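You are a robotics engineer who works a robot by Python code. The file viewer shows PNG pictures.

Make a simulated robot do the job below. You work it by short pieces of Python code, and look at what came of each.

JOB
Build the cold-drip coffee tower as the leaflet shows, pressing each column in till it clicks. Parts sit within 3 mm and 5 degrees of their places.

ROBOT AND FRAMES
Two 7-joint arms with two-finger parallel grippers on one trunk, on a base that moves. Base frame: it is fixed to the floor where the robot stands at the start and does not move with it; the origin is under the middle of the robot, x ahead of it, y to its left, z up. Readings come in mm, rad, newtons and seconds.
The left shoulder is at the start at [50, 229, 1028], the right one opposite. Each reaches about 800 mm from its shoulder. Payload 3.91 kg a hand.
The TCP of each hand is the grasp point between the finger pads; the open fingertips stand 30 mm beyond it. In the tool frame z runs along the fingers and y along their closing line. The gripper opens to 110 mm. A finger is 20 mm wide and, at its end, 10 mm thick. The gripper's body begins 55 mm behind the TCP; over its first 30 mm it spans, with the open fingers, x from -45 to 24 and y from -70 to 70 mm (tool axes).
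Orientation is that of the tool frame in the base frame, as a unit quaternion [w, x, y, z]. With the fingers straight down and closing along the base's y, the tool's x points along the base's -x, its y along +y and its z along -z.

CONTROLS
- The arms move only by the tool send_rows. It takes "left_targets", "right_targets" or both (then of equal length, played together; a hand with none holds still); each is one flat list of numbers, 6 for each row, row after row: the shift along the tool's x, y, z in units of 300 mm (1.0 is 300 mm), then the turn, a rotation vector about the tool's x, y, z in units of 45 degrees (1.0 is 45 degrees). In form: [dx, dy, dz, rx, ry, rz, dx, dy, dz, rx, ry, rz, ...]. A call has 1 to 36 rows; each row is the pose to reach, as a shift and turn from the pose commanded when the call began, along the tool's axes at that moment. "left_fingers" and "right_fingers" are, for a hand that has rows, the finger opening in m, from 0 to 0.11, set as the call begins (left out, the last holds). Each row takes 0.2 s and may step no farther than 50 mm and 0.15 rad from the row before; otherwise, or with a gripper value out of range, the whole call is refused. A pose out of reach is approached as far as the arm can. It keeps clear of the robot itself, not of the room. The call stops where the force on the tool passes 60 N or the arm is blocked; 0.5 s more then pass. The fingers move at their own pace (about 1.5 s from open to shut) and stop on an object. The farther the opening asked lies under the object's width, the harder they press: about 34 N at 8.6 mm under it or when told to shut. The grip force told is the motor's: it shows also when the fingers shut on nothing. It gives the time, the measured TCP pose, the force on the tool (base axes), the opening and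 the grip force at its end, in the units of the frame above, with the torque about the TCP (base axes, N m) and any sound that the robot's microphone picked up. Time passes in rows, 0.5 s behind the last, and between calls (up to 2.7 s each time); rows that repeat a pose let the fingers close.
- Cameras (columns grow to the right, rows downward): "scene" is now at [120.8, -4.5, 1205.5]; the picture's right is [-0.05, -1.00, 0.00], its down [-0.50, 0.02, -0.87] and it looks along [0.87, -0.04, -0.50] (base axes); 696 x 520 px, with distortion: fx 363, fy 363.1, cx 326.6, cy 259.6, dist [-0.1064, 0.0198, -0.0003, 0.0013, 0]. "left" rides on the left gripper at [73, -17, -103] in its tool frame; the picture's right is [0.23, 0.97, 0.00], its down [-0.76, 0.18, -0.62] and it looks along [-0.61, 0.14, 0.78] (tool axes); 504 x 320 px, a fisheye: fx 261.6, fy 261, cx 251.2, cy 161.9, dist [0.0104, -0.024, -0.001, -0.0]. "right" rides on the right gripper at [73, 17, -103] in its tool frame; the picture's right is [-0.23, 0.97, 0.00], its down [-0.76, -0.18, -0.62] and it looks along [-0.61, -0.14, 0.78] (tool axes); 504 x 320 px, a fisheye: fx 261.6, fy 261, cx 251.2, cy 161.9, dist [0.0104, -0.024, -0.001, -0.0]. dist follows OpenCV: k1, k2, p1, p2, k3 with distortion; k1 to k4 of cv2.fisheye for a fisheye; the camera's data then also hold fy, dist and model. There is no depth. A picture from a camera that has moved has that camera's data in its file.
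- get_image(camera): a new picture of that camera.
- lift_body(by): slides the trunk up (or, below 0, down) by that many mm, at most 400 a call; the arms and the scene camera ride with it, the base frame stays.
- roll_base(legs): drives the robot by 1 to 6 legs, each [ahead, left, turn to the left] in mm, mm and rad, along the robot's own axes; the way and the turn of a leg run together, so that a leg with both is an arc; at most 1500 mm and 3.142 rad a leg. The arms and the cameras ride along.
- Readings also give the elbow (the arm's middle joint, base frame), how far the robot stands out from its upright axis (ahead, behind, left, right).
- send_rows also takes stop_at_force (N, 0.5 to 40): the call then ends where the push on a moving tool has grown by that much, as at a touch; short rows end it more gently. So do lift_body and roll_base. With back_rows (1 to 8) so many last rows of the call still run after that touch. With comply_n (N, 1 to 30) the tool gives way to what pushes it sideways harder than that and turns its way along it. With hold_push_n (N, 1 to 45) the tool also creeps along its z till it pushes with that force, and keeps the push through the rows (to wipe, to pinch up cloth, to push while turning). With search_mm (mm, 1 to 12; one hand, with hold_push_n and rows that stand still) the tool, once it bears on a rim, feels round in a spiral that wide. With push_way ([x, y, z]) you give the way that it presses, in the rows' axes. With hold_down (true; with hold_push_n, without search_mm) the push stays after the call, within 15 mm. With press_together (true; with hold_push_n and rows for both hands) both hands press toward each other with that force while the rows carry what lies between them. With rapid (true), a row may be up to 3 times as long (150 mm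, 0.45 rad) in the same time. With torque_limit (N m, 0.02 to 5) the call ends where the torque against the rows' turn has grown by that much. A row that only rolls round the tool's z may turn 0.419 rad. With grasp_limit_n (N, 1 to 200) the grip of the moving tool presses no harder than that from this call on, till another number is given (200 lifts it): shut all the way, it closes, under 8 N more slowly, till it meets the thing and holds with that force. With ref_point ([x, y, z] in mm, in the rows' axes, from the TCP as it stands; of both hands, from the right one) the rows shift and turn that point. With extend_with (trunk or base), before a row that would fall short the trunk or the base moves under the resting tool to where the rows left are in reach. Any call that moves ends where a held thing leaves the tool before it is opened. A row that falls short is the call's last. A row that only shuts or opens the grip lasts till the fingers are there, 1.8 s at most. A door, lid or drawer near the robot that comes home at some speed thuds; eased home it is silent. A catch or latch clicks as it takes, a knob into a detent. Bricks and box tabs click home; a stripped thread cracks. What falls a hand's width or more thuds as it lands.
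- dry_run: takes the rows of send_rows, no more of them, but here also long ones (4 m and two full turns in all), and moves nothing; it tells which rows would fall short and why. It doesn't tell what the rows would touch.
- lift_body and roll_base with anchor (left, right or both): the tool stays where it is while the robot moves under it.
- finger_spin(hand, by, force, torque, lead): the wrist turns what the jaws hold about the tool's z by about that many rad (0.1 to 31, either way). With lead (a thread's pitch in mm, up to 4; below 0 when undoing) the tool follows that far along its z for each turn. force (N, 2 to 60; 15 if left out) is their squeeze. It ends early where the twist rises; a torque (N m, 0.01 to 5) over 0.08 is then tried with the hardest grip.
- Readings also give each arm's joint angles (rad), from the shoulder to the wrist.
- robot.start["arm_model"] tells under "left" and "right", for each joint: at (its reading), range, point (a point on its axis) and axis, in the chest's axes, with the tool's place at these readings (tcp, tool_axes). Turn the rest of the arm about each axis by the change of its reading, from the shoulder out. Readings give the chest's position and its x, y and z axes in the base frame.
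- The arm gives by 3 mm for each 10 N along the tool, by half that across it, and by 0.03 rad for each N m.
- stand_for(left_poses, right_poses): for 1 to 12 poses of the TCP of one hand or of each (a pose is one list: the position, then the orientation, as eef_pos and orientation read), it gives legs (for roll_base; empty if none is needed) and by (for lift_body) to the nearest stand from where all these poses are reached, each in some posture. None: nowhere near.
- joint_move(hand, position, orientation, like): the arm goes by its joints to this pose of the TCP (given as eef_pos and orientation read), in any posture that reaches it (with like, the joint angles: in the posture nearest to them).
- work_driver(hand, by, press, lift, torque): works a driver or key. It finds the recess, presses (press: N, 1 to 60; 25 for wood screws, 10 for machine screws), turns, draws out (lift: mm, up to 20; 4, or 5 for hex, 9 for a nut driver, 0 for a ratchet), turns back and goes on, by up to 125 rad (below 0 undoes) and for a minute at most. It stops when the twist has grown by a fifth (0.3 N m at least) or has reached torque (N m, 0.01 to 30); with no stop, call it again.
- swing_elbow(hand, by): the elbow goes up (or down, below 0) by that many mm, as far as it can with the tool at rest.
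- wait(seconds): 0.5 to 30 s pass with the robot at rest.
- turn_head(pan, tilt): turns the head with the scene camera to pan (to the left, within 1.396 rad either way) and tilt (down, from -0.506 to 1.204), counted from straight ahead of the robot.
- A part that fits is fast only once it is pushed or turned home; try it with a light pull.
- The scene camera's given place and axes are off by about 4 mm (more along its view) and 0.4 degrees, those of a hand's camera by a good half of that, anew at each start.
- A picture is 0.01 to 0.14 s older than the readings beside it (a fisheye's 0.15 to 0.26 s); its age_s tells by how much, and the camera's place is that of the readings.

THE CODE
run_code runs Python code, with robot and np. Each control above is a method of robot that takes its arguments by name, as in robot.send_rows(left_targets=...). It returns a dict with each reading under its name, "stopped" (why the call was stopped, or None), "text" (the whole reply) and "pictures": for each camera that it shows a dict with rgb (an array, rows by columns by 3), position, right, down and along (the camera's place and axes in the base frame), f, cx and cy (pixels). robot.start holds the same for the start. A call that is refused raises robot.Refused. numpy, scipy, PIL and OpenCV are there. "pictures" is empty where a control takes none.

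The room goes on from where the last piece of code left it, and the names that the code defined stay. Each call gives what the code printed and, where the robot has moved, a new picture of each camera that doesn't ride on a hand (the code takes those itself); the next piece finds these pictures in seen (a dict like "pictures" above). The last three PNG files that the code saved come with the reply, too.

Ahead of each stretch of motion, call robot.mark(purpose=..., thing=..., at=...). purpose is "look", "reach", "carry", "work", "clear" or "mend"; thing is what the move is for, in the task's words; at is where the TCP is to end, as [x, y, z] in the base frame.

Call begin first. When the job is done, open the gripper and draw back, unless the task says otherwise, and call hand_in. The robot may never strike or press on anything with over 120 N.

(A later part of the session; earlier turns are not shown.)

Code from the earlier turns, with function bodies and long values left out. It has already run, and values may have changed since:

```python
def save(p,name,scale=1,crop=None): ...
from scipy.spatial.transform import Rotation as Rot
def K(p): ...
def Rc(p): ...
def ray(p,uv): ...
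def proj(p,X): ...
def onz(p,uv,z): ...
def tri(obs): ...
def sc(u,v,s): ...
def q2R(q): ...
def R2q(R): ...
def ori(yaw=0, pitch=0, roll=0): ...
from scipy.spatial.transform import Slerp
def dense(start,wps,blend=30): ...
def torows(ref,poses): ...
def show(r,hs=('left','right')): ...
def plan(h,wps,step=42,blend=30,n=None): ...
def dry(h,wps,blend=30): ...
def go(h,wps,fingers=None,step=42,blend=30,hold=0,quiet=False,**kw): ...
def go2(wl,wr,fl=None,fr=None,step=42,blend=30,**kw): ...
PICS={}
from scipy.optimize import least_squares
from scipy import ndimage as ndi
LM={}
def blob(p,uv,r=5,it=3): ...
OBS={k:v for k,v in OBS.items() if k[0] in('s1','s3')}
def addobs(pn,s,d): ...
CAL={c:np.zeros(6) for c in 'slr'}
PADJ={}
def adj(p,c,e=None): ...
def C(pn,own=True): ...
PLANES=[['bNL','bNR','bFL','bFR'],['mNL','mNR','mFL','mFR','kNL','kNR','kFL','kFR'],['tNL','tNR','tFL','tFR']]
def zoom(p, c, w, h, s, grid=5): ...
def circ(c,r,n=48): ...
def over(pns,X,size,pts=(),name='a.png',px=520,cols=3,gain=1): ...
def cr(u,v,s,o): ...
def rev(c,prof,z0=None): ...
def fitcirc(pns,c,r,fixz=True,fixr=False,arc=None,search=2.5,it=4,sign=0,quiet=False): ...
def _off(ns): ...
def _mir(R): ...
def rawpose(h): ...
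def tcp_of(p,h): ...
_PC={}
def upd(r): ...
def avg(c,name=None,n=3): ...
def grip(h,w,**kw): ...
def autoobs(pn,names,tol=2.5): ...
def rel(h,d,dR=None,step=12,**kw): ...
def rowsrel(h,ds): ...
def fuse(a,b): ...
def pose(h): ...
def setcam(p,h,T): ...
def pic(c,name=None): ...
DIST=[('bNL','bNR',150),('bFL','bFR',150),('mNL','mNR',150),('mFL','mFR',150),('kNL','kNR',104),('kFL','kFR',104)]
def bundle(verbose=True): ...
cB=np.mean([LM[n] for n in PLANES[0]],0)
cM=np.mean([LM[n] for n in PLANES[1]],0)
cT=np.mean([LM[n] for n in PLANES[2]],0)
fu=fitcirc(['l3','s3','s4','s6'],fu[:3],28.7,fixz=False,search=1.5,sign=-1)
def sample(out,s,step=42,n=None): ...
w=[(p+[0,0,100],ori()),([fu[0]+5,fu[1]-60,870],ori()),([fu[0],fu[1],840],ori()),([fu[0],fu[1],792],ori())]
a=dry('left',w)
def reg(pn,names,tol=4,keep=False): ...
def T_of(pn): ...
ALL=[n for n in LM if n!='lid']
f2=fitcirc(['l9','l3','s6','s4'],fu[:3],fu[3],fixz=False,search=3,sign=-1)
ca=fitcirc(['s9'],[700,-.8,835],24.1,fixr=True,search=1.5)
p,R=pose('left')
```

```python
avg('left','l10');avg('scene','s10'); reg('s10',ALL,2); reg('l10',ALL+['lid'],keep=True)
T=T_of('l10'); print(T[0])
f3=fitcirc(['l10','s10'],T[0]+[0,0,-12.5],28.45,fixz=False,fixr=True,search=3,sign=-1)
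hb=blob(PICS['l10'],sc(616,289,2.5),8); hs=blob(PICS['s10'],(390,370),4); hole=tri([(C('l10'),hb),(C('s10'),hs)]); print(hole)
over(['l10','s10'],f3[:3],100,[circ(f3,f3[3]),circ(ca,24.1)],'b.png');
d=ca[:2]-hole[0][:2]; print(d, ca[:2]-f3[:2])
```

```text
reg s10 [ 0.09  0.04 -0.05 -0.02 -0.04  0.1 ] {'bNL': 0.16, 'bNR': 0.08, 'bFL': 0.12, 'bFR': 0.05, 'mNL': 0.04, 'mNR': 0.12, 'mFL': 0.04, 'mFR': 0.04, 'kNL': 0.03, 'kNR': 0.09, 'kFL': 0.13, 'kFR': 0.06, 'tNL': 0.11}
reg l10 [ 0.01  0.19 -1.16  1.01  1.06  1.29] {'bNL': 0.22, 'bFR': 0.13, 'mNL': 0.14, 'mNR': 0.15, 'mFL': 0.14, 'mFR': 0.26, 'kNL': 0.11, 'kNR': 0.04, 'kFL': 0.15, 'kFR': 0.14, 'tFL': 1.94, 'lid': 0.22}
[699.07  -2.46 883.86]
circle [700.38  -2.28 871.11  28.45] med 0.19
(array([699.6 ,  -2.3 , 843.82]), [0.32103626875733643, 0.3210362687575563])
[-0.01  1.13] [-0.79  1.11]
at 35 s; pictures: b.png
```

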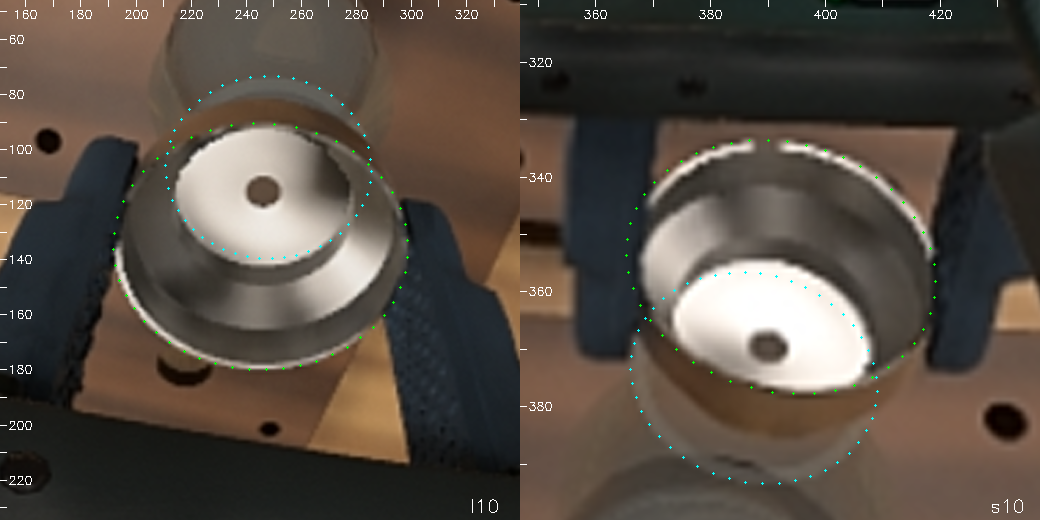

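```python
def lower(h,dxy,free,total,force=4,dR=None,slow=2.5,**kw):
    # shift sideways within the first 'free' mm, then straight down till a touch
    p,R=pose(h); R2=R if dR is None else dR*R; ps=[]
    n=max(2,int(np.ceil(free/4.5)))
    for i in range(1,n+1):
        t=min(1,i/max(1,n-1)); ps.append((p+np.array([dxy[0]*t,dxy[1]*t,-free*i/n]),R*Rot.from_rotvec((R.inv()*R2).as_rotvec()*t)))
    m=int(np.ceil((total-free)/slow))
    for i in range(1,m+1): ps.append((p+np.array([dxy[0],dxy[1],-free-(total-free)*i/m]),R2))
    r=upd(robot.send_rows(**{h+'_targets':torows((p,R),ps)},stop_at_force=force,**kw)); show(r,h); print('  moved',pose(h)[0]-p); return r
lower('left',[-0.2,1.2],6,20,3)
avg('left','l11');avg('scene','s11'); reg('s11',ALL,2); reg('l11',ALL+['lid'])
hb=blob(PICS['l11'],sc(616,289,2.5),8); hs=blob(PICS['s11'],proj(C('s11'),T_of('l11')[0]-[0,0,40]),4); print(tri([(C('l11'),hb),(C('s11'),hs)]))
over(['l11','s11'],[700,-1,845],100,[circ(ca,24.1)],'b.png');
```

```text
t 38.1 stopped: stopped in row 8 (left hand): the force on the tool changed by as much as was asked; the commanded pose now lies on the row's line, as far along as the tool got
  left [699.41  -1.71 865.29] z [-0.001, 0.001, -1.0] y [0.002, 1.0, 0.001] F [-0.1, 0.2, 0.8] T [0.0, -0.02, 0.0] open 53.8 grip 12.8
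  > left joints allow a turn about the tool's z of: [4.538, -1.396]
  > stopped in row 8 (left hand): the force on the tool changed by as much as was asked; the commanded pose now lies on the row's line, as far along as the tool got
  moved [  0.23   1.14 -19.79]
reg s11 [ 0.11  0.04 -0.07 -0.07 -0.21  0.19] {'bNL': 0.21, 'bNR': 0.07, 'bFL': 0.14, 'mNL': 0.02, 'mNR': 0.19, 'mFL': 0.03, 'mFR': 0.07, 'kNL': 0.04, 'kNR': 0.07, 'kFL': 0.13, 'kFR': 0.06}
reg l11 [ 0.12 -0.28 -0.81  0.51 -0.54  1.64] {'bNL': 0.12, 'bFR': 0.14, 'mNL': 0.1, 'mNR': 0.31, 'mFL': 0.08, 'mFR': 0.27, 'kNL': 0.1, 'kNR': 0.05, 'kFL': 0.17, 'kFR': 0.11, 'tNL': 0.14, 'lid': 0.23}
(array([701.17,  -1.41, 822.58]), [0.22838916287492894, 0.22838916287489322])
at 38 s; pictures: scene, b.png
```

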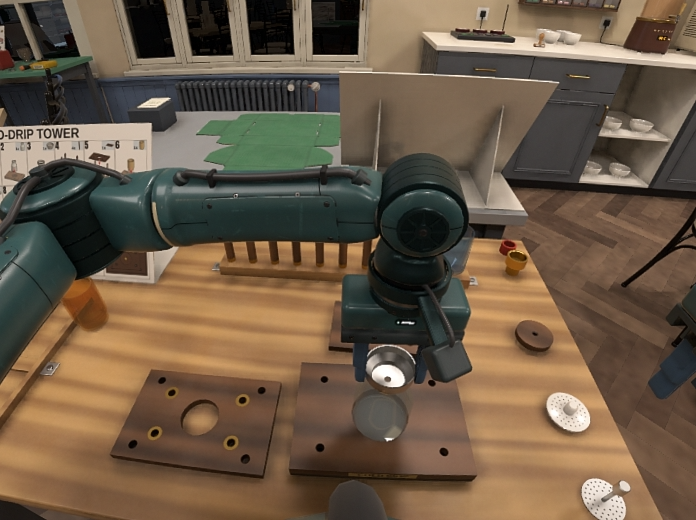

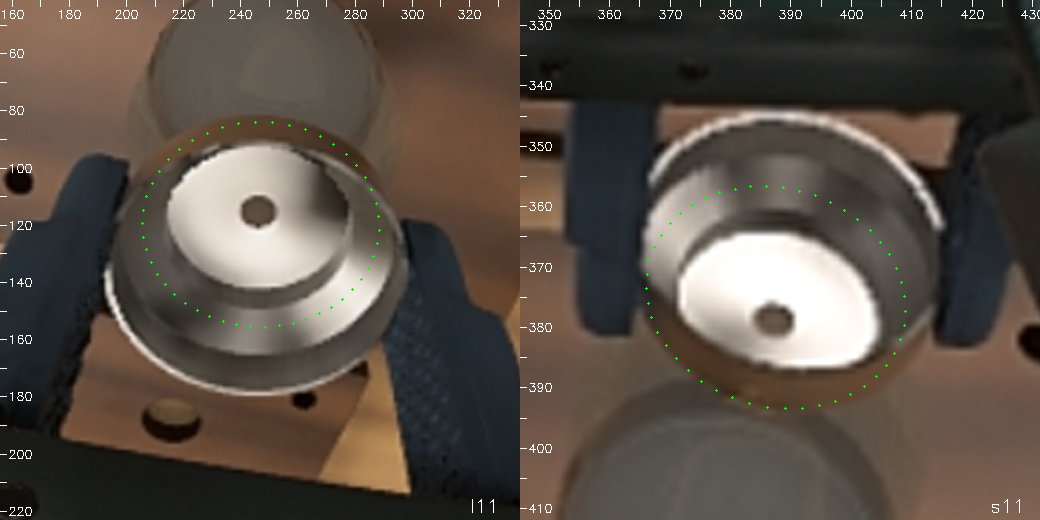

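```python
def silh(p,a,b,r,ts):
    a=np.array(a,float);b=np.array(b,float);ax=(b-a)/np.linalg.norm(b-a); Q=a+np.outer(ts,b-a); v=p['position']-Q; v-=np.outer(v@ax,ax); d=np.linalg.norm(v,axis=1)[:,None]; v/=d
    n=np.cross(ax,v); k=r/d
    return np.r_[Q+r*(k*v+np.sqrt(1-k*k)*n),Q+r*(k*v-np.sqrt(1-k*k)*n)],np.r_[Q,Q]
def fitcyl(views,a,b,r,fixr=False,search=2.5,prior=None,quiet=False):
    # views: {name:(t0,t1)}
    x=np.array([a[0],a[1],b[0],b[1],r],float); za,zb=a[2],b[2]; x0=x.copy()
    V=[(C(n),np.linspace(*t,30)) for n,t in views.items()]
    S=lambda p,x,ts:silh(p,[x[0],x[1],za],[x[2],x[3],zb],x[4],ts)
    for k in range(4):
        E=[]
        for p,ts in V:
            Pp,Q=S(p,x,ts); u=proj(p,Pp); t=proj(p,S(p,x,ts+1e-3)[0])-u; n=np.c_[t[:,1],-t[:,0]]; n/=np.linalg.norm(n,axis=1)[:,None]
            sr=search if k<2 else 1.5; o=np.arange(-sr,sr+.01,.1); im=p['rgb'].astype(float)
            def smp(o):
                q=u[:,None]+n[:,None]*o[None,:,None]; return np.stack([ndi.map_coordinates(im[...,ch],[q[...,1],q[...,0]],order=1,mode='nearest') for ch in range(3)],-1)
            g=np.linalg.norm(smp(o+.7)-smp(o-.7),axis=-1); j=g.argmax(1); w=np.clip(g.max(1)/30,0,1)*((j>0)&(j<len(o)-1))
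            E.append((u+n*o[j][:,None],n,w))
        def f(y):
            r_=[((proj(p,S(p,y,ts)[0])-e)*n).sum(1)*w for (p,ts),(e,n,w) in zip(V,E)]
            r_.append([(y[4]-r)*(10 if fixr else 0)]); r_.append((y[:4]-x0[:4])*(prior or 0.01)); return np.concatenate(r_)
        s=least_squares(f,x,loss='soft_l1',f_scale=.3); x=s.x
    if not quiet: print('cyl foot',x[:2],'top',x[2:4],'r',x[4].round(2),'med',np.median(np.abs(s.fun)).round(2))
    return x
ZR=741.
COL=[]
for i,(x,y) in enumerate([(1018,275),(1016,231),(1014,186),(1012,142),(1010,97),(1008,53),(1006,8),(1004,-36)]):
    v={n:(.08,.92) for n in('s0','s1','s3','s9')}
    if i>0: v['s4']=(.08,.92)
    v['l4']=[(.08,.45),None,(.08,.9),(.08,.9),(.08,.7),(.08,.4),None,None][i]
    if v['l4'] is None: del v['l4']
    COL.append(fitcyl(v,[x,y,ZR],[x,y,ZR+(130 if i<4 else 97)],8,search=3))
def colpts(c,L,z0=ZR): return [circ([c[0],c[1],z0],8,24),circ([c[2],c[3],z0+L],8,24),circ([c[2],c[3],z0+L+13],3,12)]
pts=sum([colpts(c,130 if i<4 else 97) for i,c in enumerate(COL)],[])
over(['s9','l4'],[1014,200,810],230,pts,'a.png',px=800)
over(['s9','l4'],[1014,30,800],230,pts,'b.png',px=800);
```

```text
cyl foot [1007.54  272.79] top [1008.39  273.02] r 7.8 med 0.11
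cyl foot [1012.55  230.81] top [1000.71  227.27] r 7.9 med 0.14
cyl foot [1013.92  187.12] top [1009.53  186.11] r 7.98 med 0.11
cyl foot [1009.63  141.99] top [1009.04  141.84] r 7.82 med 0.12
cyl foot [1002.45   97.2 ] top [1002.78   97.25] r 7.82 med 0.11
cyl foot [1001.11   53.19] top [1001.24   53.16] r 7.83 med 0.1
cyl foot [996.72   9.45] top [997.74   9.33] r 7.84 med 0.1
cyl foot [998.47 -34.94] top [998.96 -35.3 ] r 7.89 med 0.11
at 38 s; pictures: a.png, b.png
```

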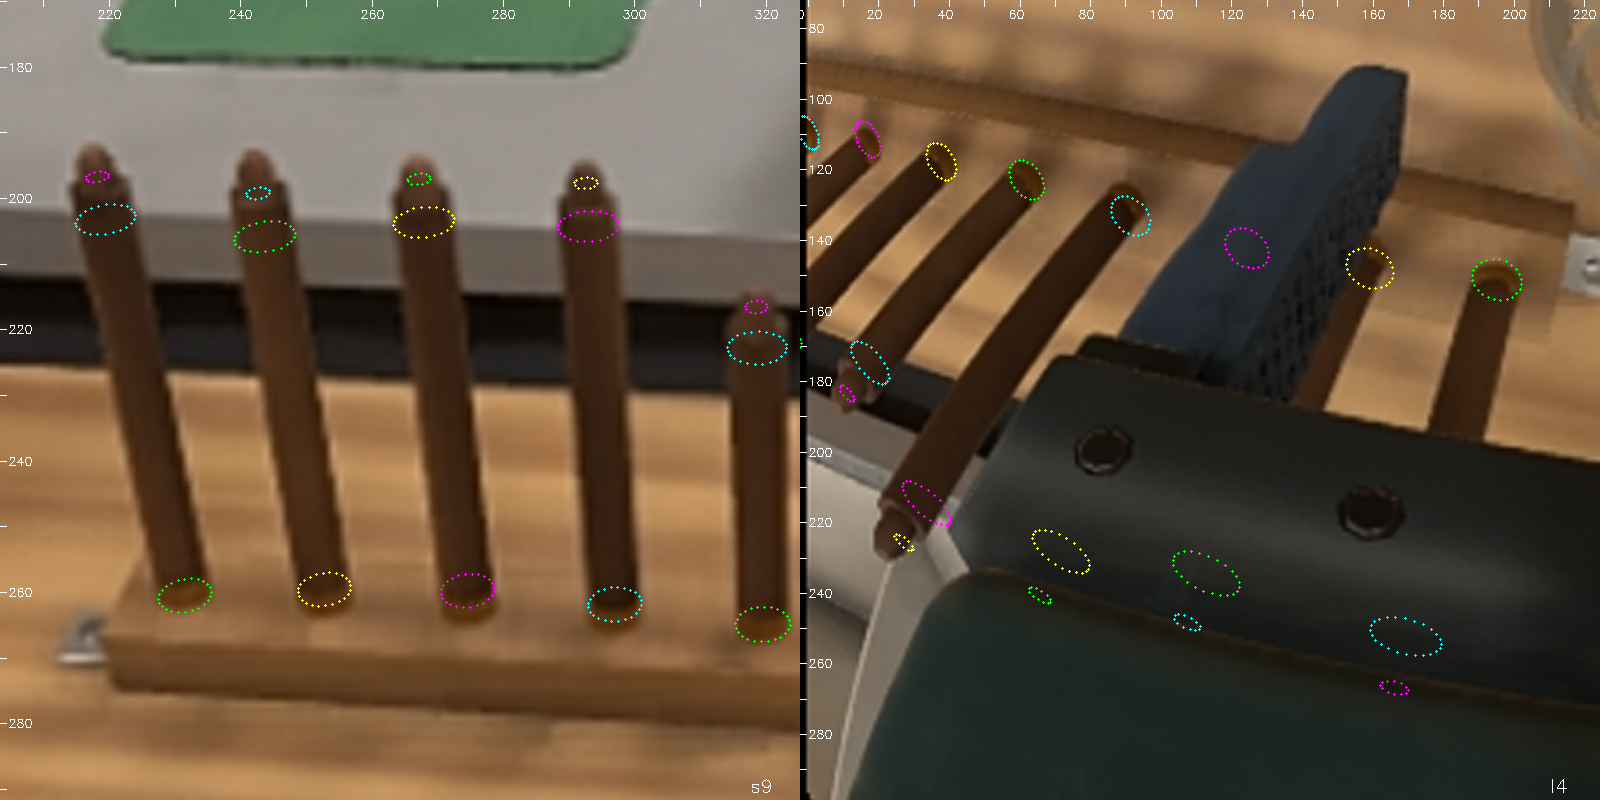

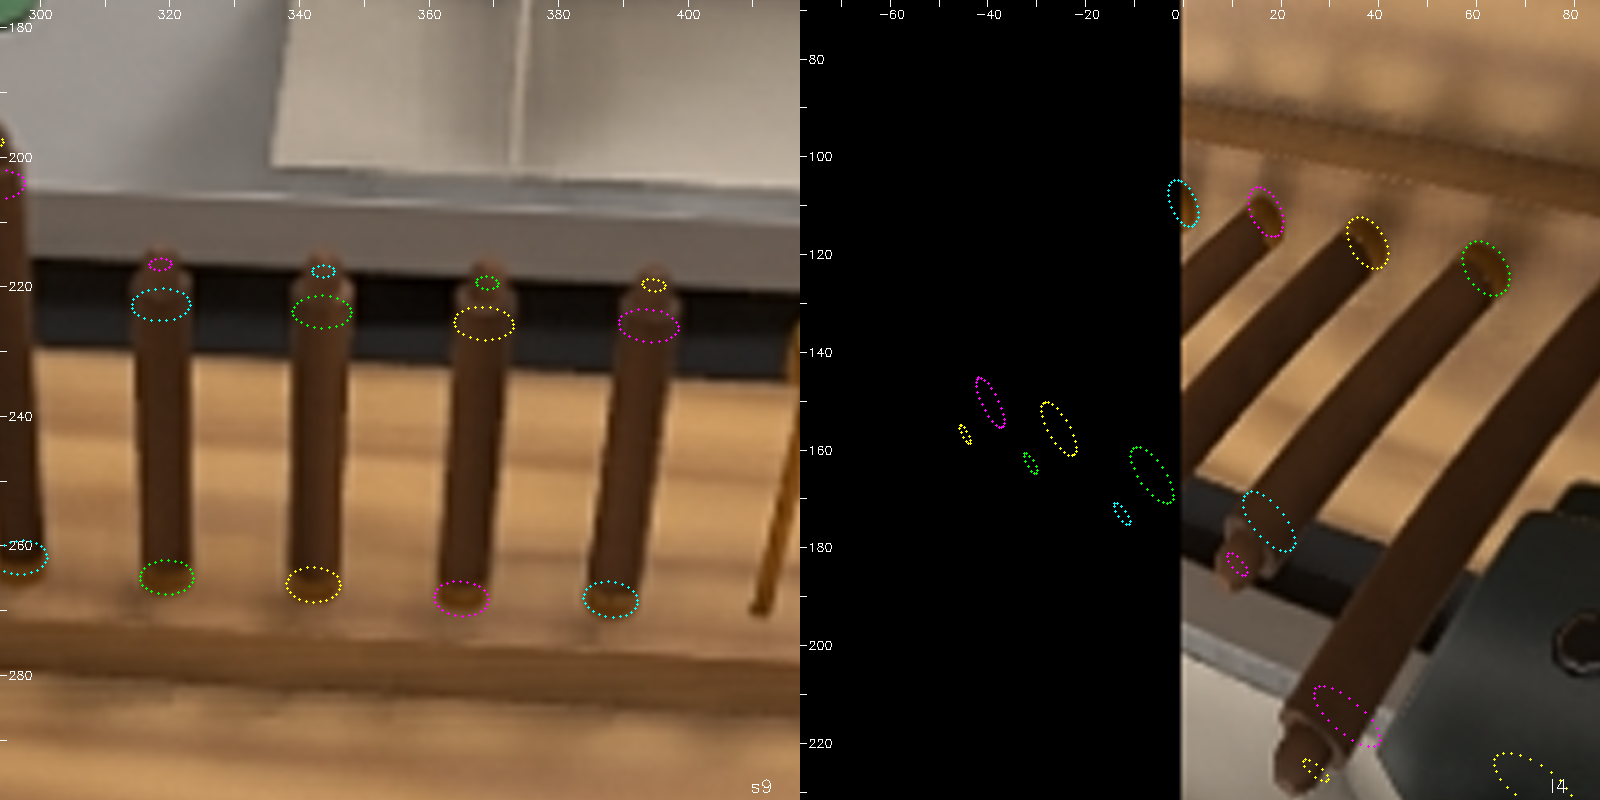

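```python
CP=[np.array([1007.3,272.7])+(np.array([997.8,-34.9])-np.array([1007.3,272.7]))*i/7 for i in range(8)]
def colpts(c,L,z0=ZR): return [circ([c[0],c[1],z0],8,24),circ([c[0],c[1],z0+L],8,24),circ([c[0],c[1],z0+L+12],2.5,12)]
pts=sum([colpts(c,140 if i<4 else 102) for i,c in enumerate(CP)],[])
a=over(['s9','l4'],[1014,160,810],250,pts,'a.png',px=800)
# finger outline in tool axes, on the plane x=+10
p=C('l9'); T=T_of('l9')
def intool(p,T,uv,x=10):
    o=T[1].inv().apply(p['position']-T[0]); d=T[1].inv().apply(ray(p,uv)); return o+d*(x-o[0])/d[0]
for uv in [(795,309),(823,316),(855,380),(882,392),(950,550),(444,235),(405,234),(370,286),(340,288),(252,425),(335,465)]: print(uv,intool(p,T,sc(*uv,2.5)))
save(PICS['l9'],'b.png',5,(80,70,400,240))
for pt in (12,15):
    for i in (0,3,5):
        print(pt,i,end=' ');dry('left',[([800,100,950],ori()),([CP[i][0],CP[i][1],930],ori(0,pt)),([CP[i][0],CP[i][1],872 if i<4 else 835],ori(0,pt))])
```

```text
(795, 309) [10.   40.93 28.64]
(823, 316) [10.   48.34 28.59]
(855, 380) [10.   49.08  3.01]
(882, 392) [10.   55.    0.71]
(950, 550) [ 10.    54.57 -41.84]
(444, 235) [ 10.   -41.44  29.59]
(405, 234) [ 10.   -49.82  26.91]
(370, 286) [ 10.   -49.63   2.69]
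(340, 288) [ 10.   -54.93   0.21]
(252, 425) [ 10.   -54.27 -39.54]
(335, 465) [ 10.   -39.61 -43.68]
12 0 16 rows; every row is in reach
12 3 14 rows; every row is in reach
12 5 15 rows; every row is in reach
15 0 16 rows; every row is in reach
15 3 14 rows; every row is in reach
15 5 15 rows; every row is in reach
at 38 s; pictures: scene, a.png, b.png
```

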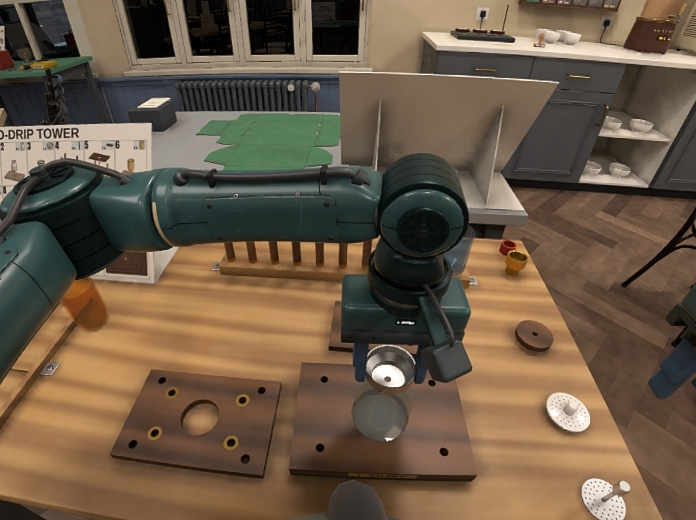

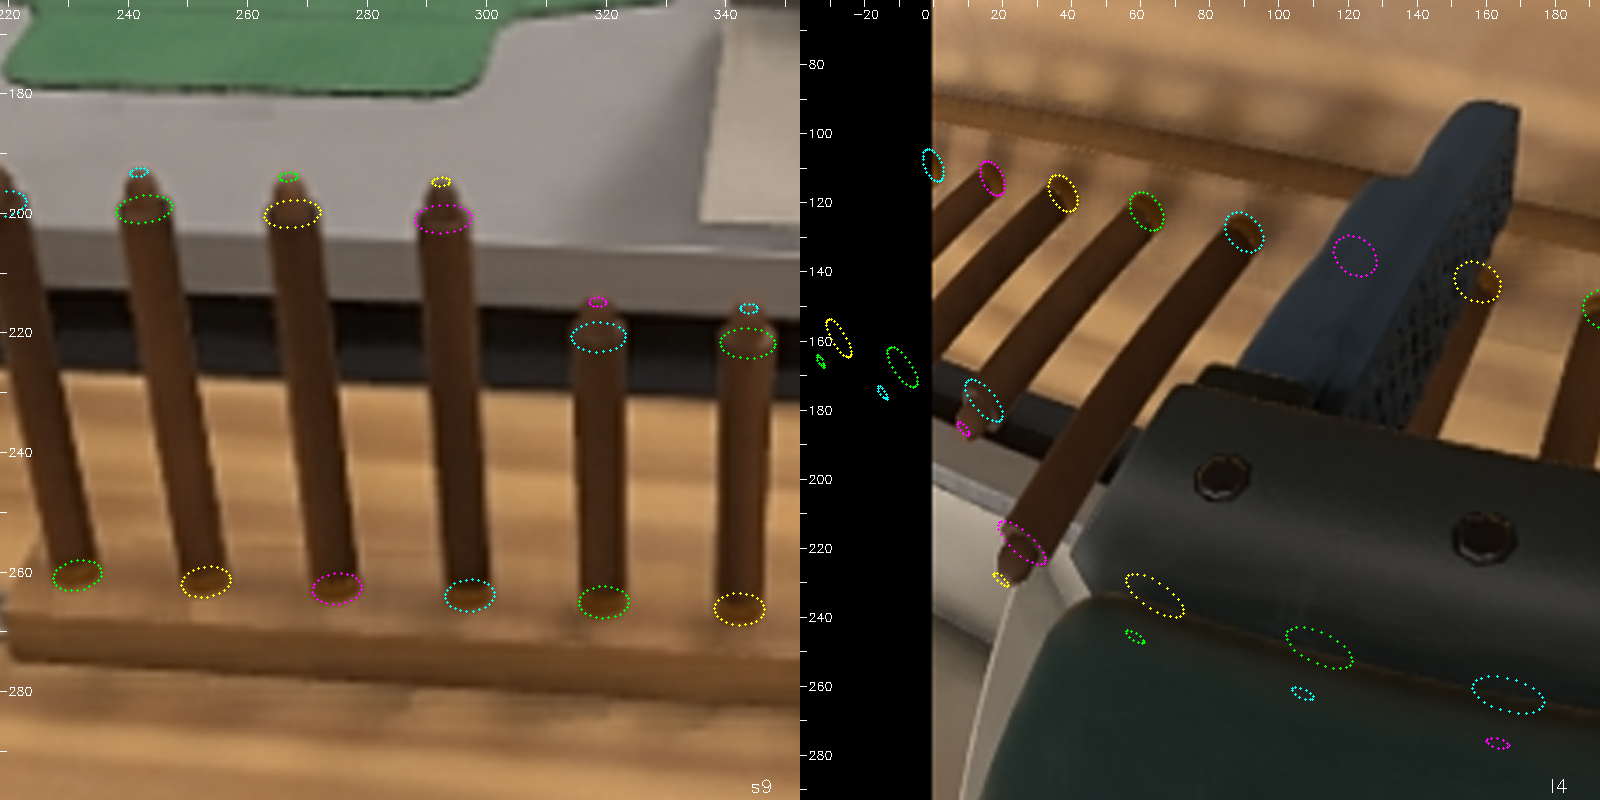

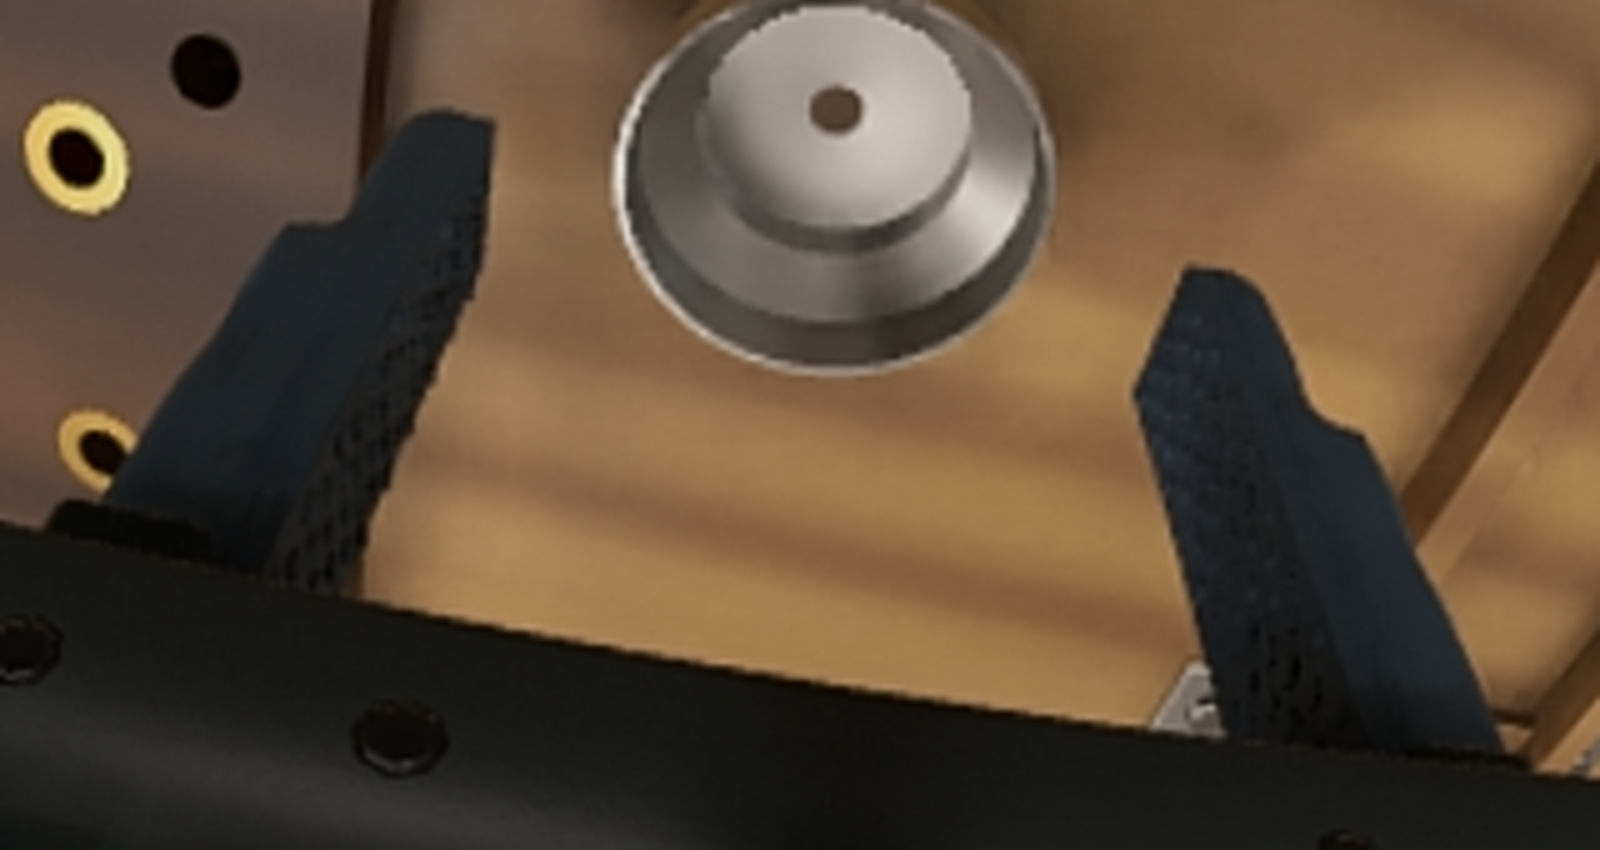

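```python
def release(h,w,up,thing,step=30,**kw):
    p,R=pose(h); tgt=p+(np.array([0,0,up]) if np.ndim(up)==0 else np.array(up))
    robot.mark(purpose='clear',thing=thing,at=tgt.tolist())
    ps=[(p,R)]+plan(h,[(tgt,R)],step)
    r=upd(robot.send_rows(**{h+'_targets':torows((p,R),ps),h+'_fingers':w/1000},**kw)); show(r,h); return r
def safe_go(h,w,**kw):
    o,s=dense(pose(h),w,kw.get('blend',30)); ps=sample(o,s,42)
    if len(ps)>36: ps=sample(o,s,n=36)
    t=robot.dry_run(**{h+'_targets':torows(pose(h),ps)})['text']
    if 'every row is in reach' not in t: raise RuntimeError(t)
    r=go(h,w,**kw)
    if r['stopped'] and 'stop_at_force' not in kw: raise RuntimeError(r['stopped'])
    return r
release('left',68,50,'funnel')
RC=ori(0,10)
c=CP[3]
robot.mark(purpose='reach',thing='long column',at=[c[0]-2,c[1],870])
safe_go('left',[([c[0]-80,c[1]-20,955],RC),([c[0]-2,c[1],955],RC),([c[0]-2,c[1],932],RC)],fingers=28,step=46)
avg('left','l12');avg('scene','s12'); reg('s12',ALL,2); reg('l12',ALL)
save(PICS['l12'],'l.png',2.5)
over(['l12','s12'],[c[0],c[1],830],200,pts,'a.png',px=800)
f4=fitcirc(['s12'],[700,-1,851],28.45,fixr=True,search=2,sign=-1)
over(['s12'],[700,-1,845],100,[circ(f4,28.45),circ([700,-1,824],3.5,12)],'b.png');
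```

```text
t 39.8 stopped: None
  left [698.69  -1.73 915.31] z [0.001, -0.001, -1.0] y [0.001, 1.0, -0.001] F [-0.7, -0.5, -0.6] T [0.02, 0.02, -0.01] open 68.1 grip 0.3
  > left joints allow a turn about the tool's z of: [4.538, -1.396]
t 42.4 stopped: None
  left [1002.7   140.31  932.7 ] z [0.167, 0.006, -0.986] y [0.003, 1.0, 0.007] F [0.3, -0.8, -0.7] T [-0.02, -0.02, -0.03] open 27.9 grip 0.1
  > left joints allow a turn about the tool's z of: [3.491, -2.443]
reg s12 [ 0.01  0.01 -0.01 -0.21 -0.34  0.13] {'bNL': 0.03, 'bNR': 0.05, 'bFL': 0.13, 'bFR': 0.01, 'mNL': 0.03, 'mNR': 0.07, 'mFL': 0.07, 'mFR': 0.03, 'kNL': 0.03, 'kNR': 0.04, 'kFL': 0.09, 'kFR': 0.08, 'tNL': 0.21, 'tNR': 0.09, 'tFL': 0.37, 'tFR': 0.12}
no landmarks
circle [701.18  -2.36 851.    28.45] med 0.11
at 42 s; pictures: scene, l.png, a.png, b.png
```

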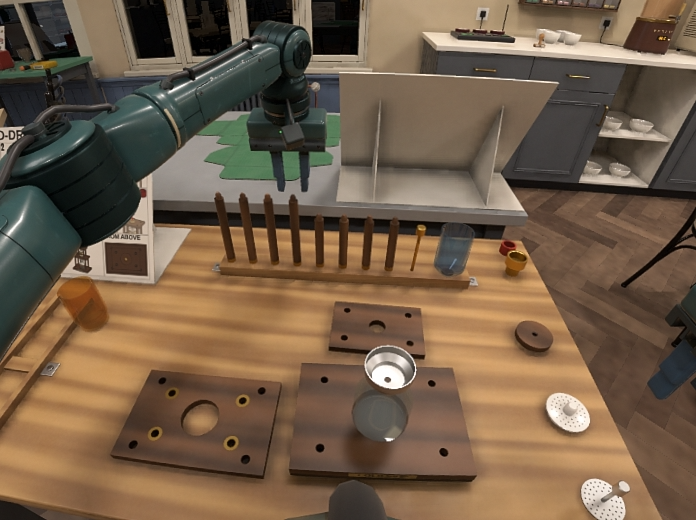

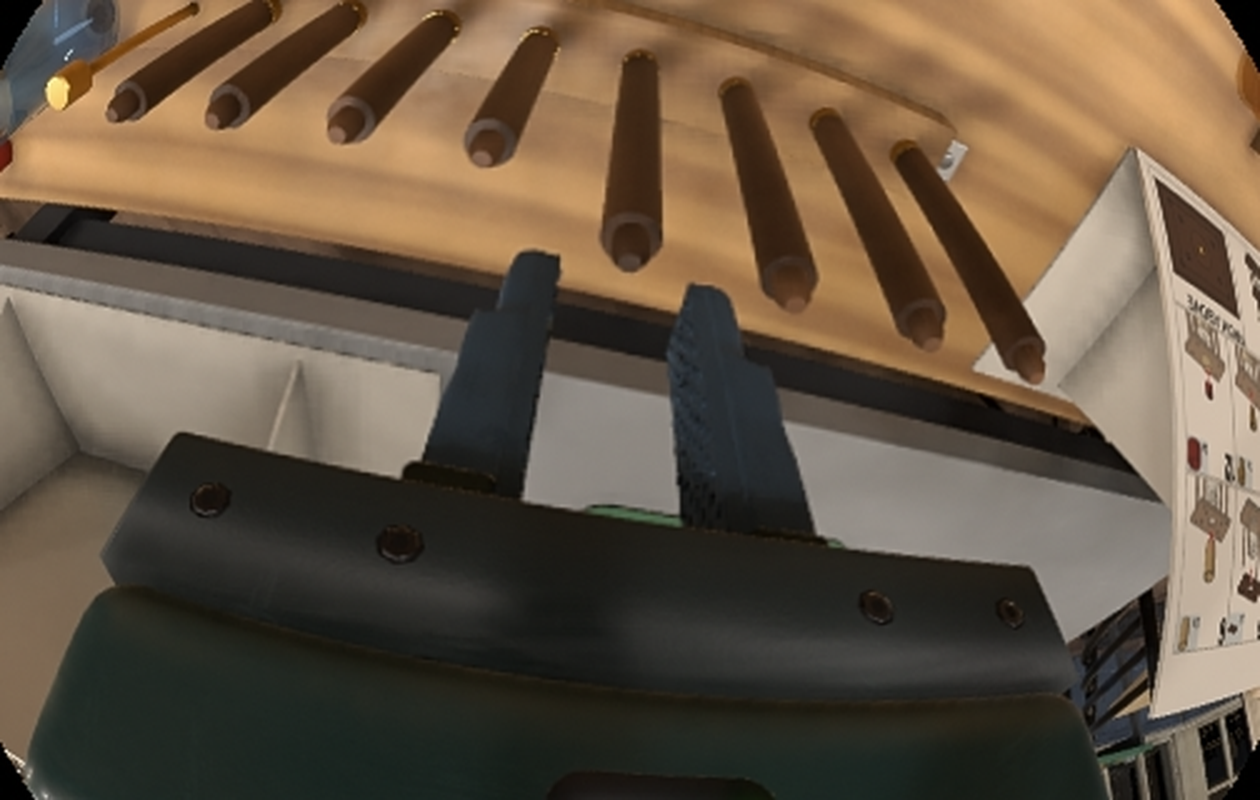

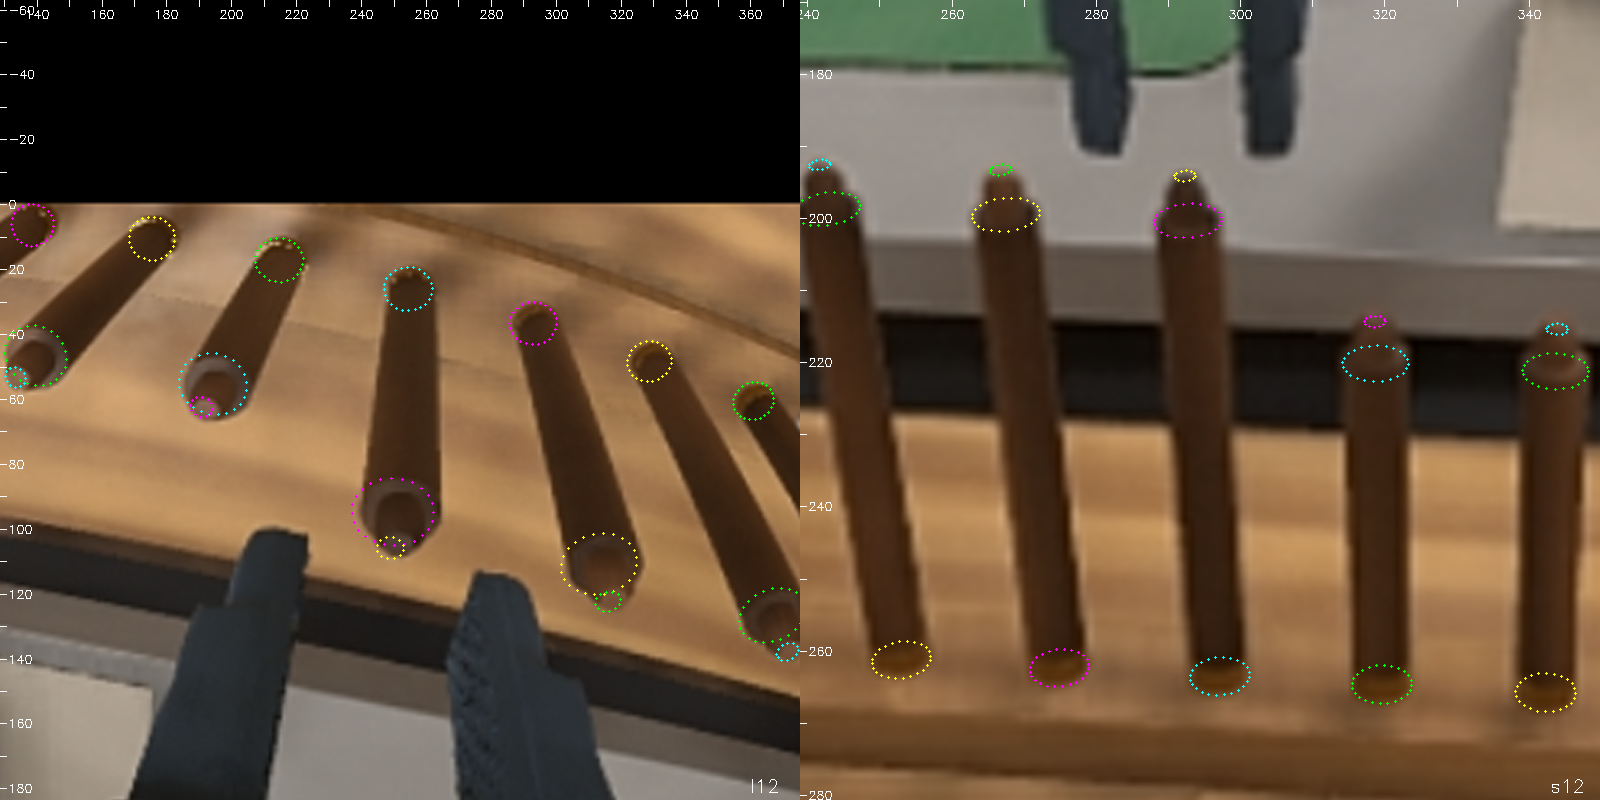

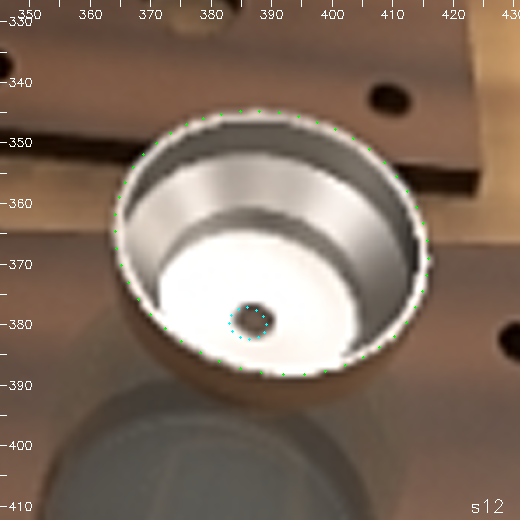

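```python
go('left',[([c[0]-1.7,c[1]+1.0,870],RC)],step=22)
grip('left',0,grasp_limit_n=200)
G=pose('left'); avg('left','l13')
h=LM['bNR']
robot.mark(purpose='carry',thing='long column',at=[h[0]-2,h[1],873])
p=G[0]
safe_go('left',[(p+[0,0,62],RC),([840,-70,932],RC),([h[0]-2,h[1]-4,932],RC),([h[0]-2,h[1],903],RC)],blend=[25,70,14],step=44)
avg('left','l14');avg('scene','s14'); reg('s14',ALL,2); reg('l14',ALL)
save(PICS['l14'],'l.png',2.5)
over(['l14','s14'],h+[0,0,15],70,[circ(h,5,16)],'a.png',px=700);
```

```text
t 44.0 stopped: None
  left [1000.84  143.15  869.14] z [0.177, -0.002, -0.984] y [0.002, 1.0, -0.002] F [-0.3, 0.2, -0.1] T [0.02, 0.0, 0.01] open 27.9 grip 0.0
  > left joints allow a turn about the tool's z of: [3.491, -2.443]
t 44.5 stopped: None
  left [1000.85  142.95  869.09] z [0.177, -0.002, -0.984] y [0.002, 1.0, -0.002] F [-0.2, 0.0, -0.2] T [-0.02, -0.02, 0.0] open 14.9 grip 34.2
  > left joints allow a turn about the tool's z of: [3.491, -2.443]
t 48.1 stopped: None
  left [650.88 -80.14 902.48] z [0.172, 0.001, -0.985] y [-0.007, 1.0, -0.001] F [-0.1, 0.1, -0.4] T [-0.02, 0.02, 0.03] open 14.9 grip 33.8
  > left joints allow a turn about the tool's z of: [4.887, -1.047]
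reg s14 [ 0.    0.04  0.02 -0.21 -0.4   0.24] {'bNL': 0.04, 'bNR': 0.2, 'bFL': 0.19, 'bFR': 0.11, 'mNL': 0.06, 'mNR': 0.12, 'mFL': 0.06, 'mFR': 0.07, 'kNL': 0.02, 'kNR': 0.08, 'kFL': 0.13, 'kFR': 0.03, 'tNL': 0.19, 'tNR': 0.05, 'tFL': 0.3, 'tFR': 0.19}
reg l14 [-0.47 -0.14 -0.18 -0.57 -0.07  0.04] {'bNL': 0.09, 'bNR': 0.25, 'bFL': 2.08, 'mNL': 0.04, 'mNR': 0.03, 'mFL': 0.06, 'mFR': 0.21, 'kNL': 0.14, 'kNR': 0.09, 'kFL': 0.12, 'kFR': 0.04}
at 48 s; pictures: scene, l.png, a.png
```

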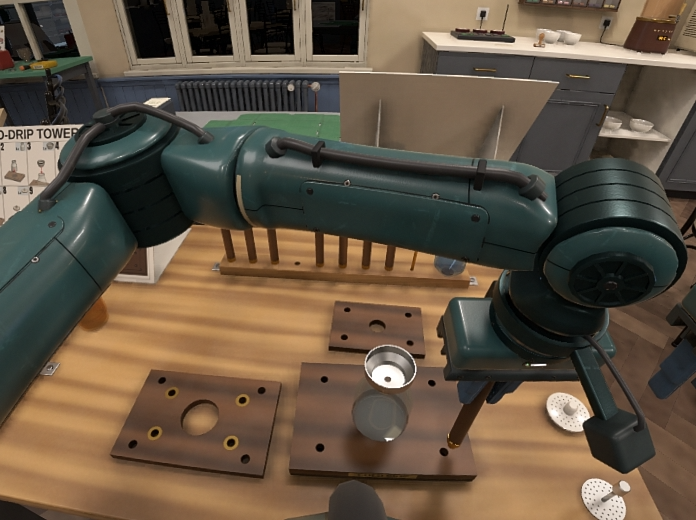

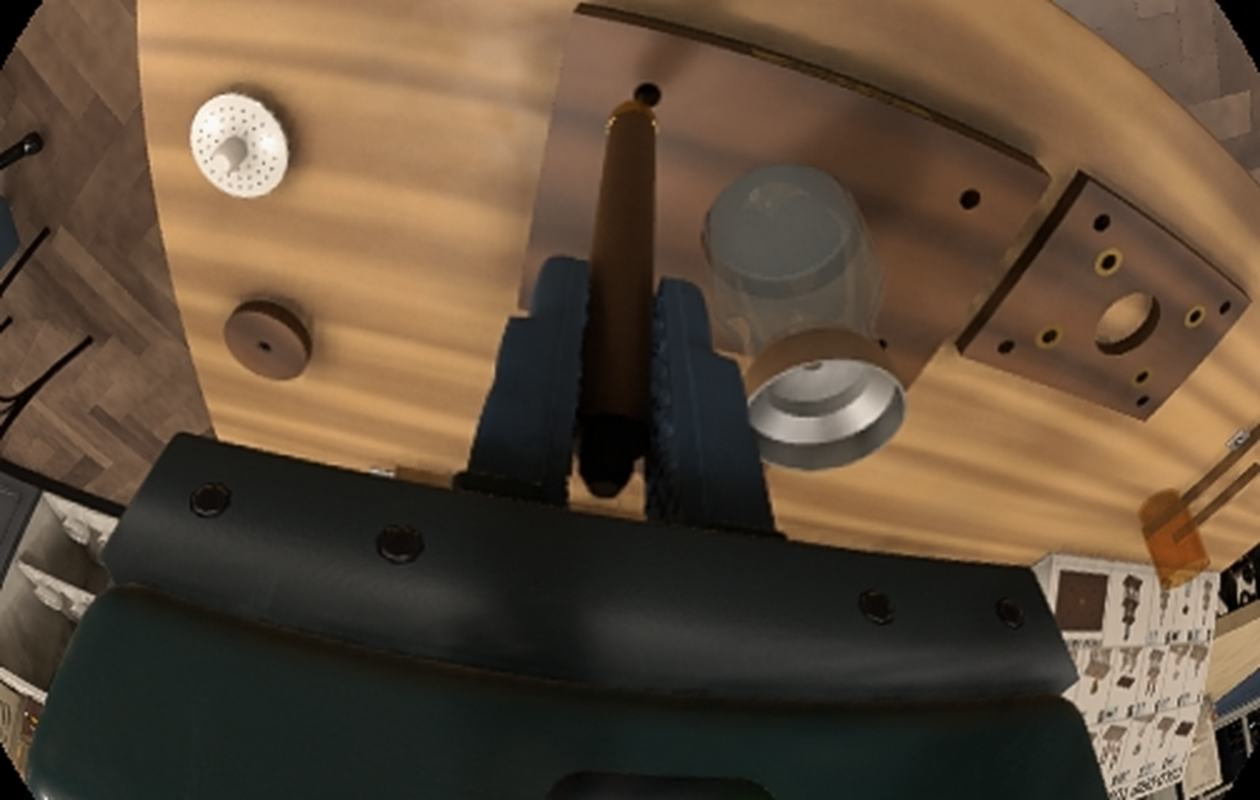

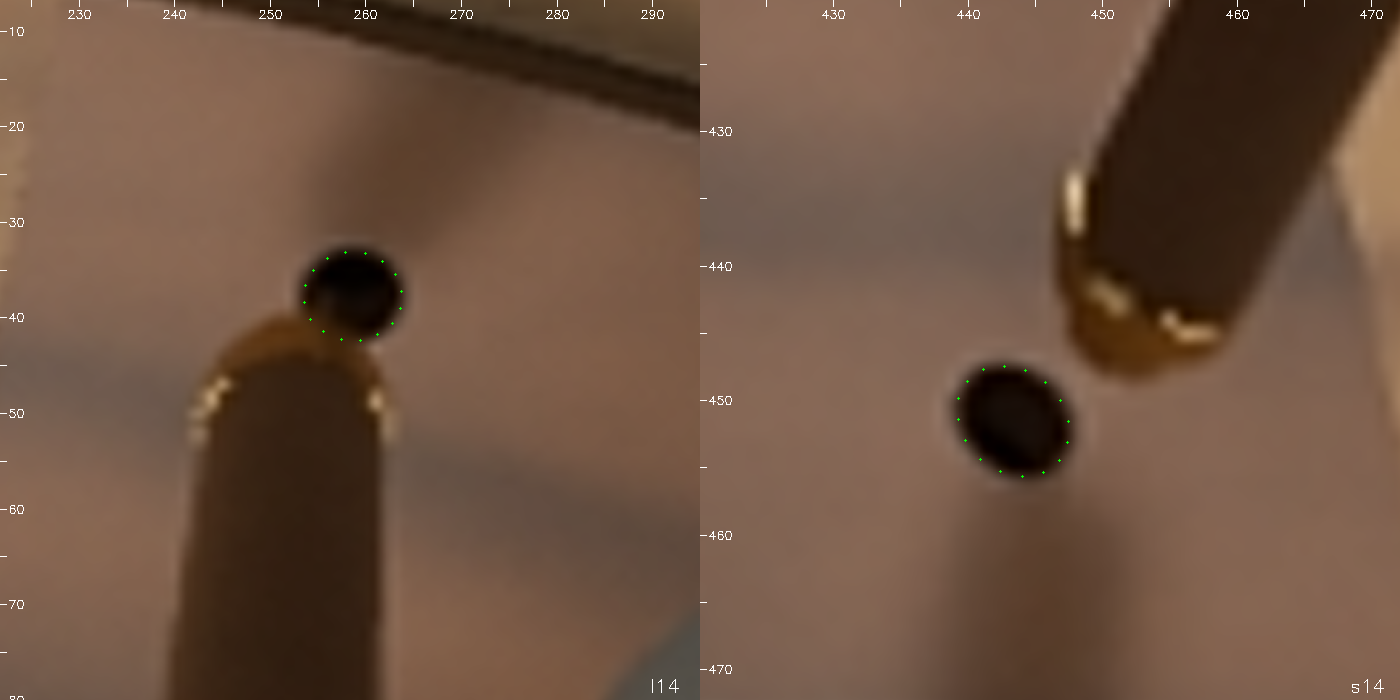

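```python
T=T_of('l14'); 
def carry_pt(G,T,X): return T[0]+T[1].apply(G[1].inv().apply(np.array(X,float)-G[0]))
ft=carry_pt(G,T,[c[0],G[0][1],ZR]); tp=carry_pt(G,T,[c[0],G[0][1],ZR+140]); print(ft,tp,h)
x=fitcyl({'l14':(.08,.65),'s14':(.08,.6)},ft,tp,8,search=2.5)
f5=fitcirc(['l14'],[x[0],x[1],ft[2]],8.4,fixr=True,arc=(125,255),search=2)
over(['l14','s14'],h+[0,0,25],70,[circ(h,5,16),circ([x[0],x[1],ft[2]],8.4,24),circ([x[0],x[1],ft[2]+4],8.,24),circ([x[0],x[1],ft[2]-16],4.5,16)],'a.png',px=700,gain=1.8);
```

```text
[652.23 -80.2  774.2 ] [652.85 -80.32 914.19] [652.11 -75.9  743.92]
cyl foot [651.84 -80.63] top [652.61 -80.27] r 7.8 med 0.11
circle [652.14 -80.58 774.2    8.4 ] med 0.25
at 48 s; pictures: a.png
```

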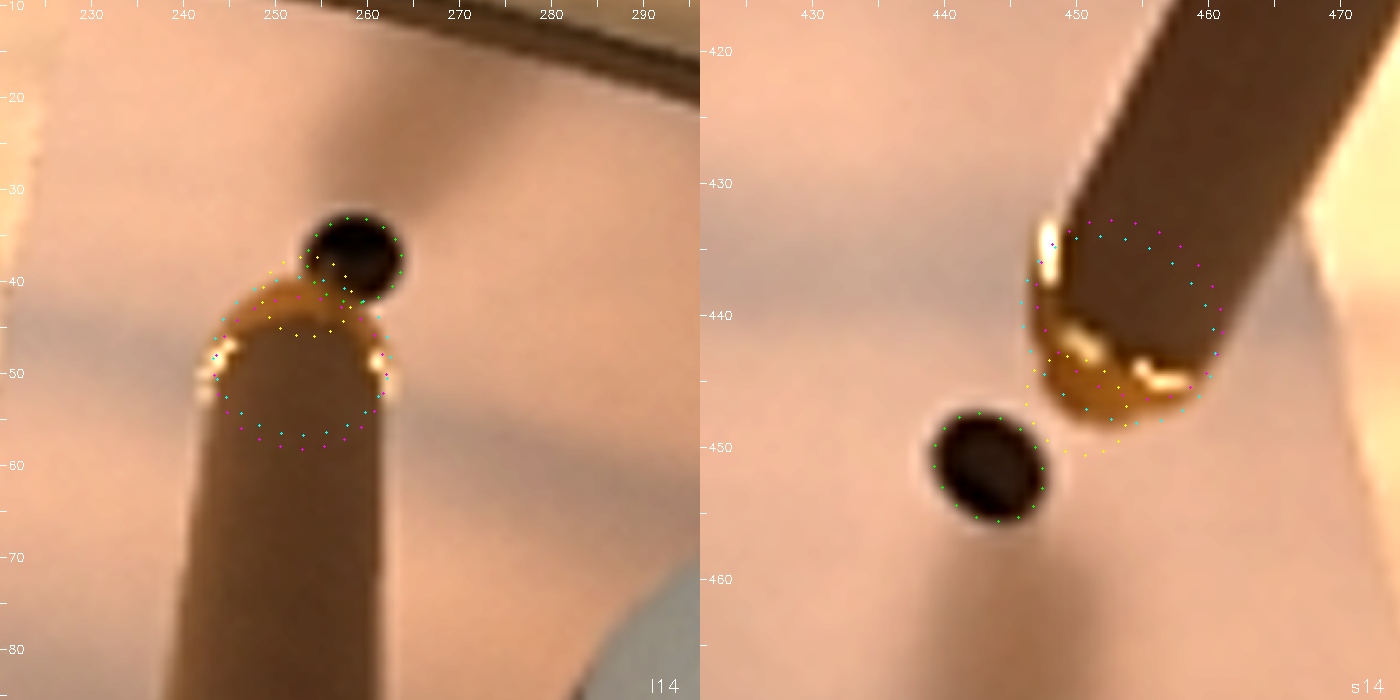

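```python
lower('left',[0.1,4.7],15,32,5)
def colstate(hd,n,G,c,L,h,names,tr=(.08,.6)):
    a=hd[0]+n; s='s'+n; avg(hd,a);avg('scene',s); reg(s,names,2); reg(a,names); T=T_of(a)
    ft=carry_pt(G,T,[c[0],c[1],ZR]); tp=carry_pt(G,T,[c[0],c[1],ZR+L]); print('model foot',ft,'top',tp,'hole',h,'gap',round(ft[2]-h[2],1))
    x=fitcyl({a:tr,s:tr},ft,tp,7.85,fixr=True,search=2.5,prior=.3)
    over([a,s],h+[0,0,25],80,[circ(h,5,16),circ([x[0],x[1],ft[2]],8.4,24)],'a.png',px=600,gain=1.6)
    return x,ft,tp
cg=[c[0],G[0][1]]
x,ft,tp=colstate('left','15',G,cg,140,h,[n for n in ALL if n not in('bNR','bFL')])
```

```text
t 50.8 stopped: None
  left [650.21 -75.35 871.73] z [0.173, -0.0, -0.985] y [-0.005, 1.0, -0.001] F [-1.8, -3.9, 0.9] T [-0.03, 0.01, 0.04] open 14.9 grip 34.4
  > left joints allow a turn about the tool's z of: [4.887, -1.047]
  > heard: snap
  moved [ -0.67   4.79 -30.75]
reg s15 [-0.1   0.02  0.17 -0.22 -0.24 -0.06] {'bNL': 0.13, 'bFR': 0.17, 'mNL': 0.11, 'mNR': 0.17, 'mFL': 0.08, 'mFR': 0.07, 'kNL': 0.05, 'kNR': 0.12, 'kFL': 0.13, 'kFR': 0.01, 'tNL': 0.19, 'tNR': 0.04, 'tFL': 0.27, 'tFR': 0.17}
reg l15 [ 0.23  0.08 -0.   -0.39 -0.26  2.02] {'bNL': 0.14, 'mNR': 0.1, 'mFL': 0.11, 'mFR': 0.17, 'kNL': 0.08, 'kNR': 0.12, 'kFL': 0.22, 'kFR': 0.01}
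model foot [652.41 -75.07 743.65] top [652.85 -75.11 883.65] hole [652.11 -75.9  743.92] gap -0.3
cyl foot [651.45 -75.6 ] top [651.13 -75.18] r 7.8 med 0.1
at 51 s; pictures: scene, a.png
```

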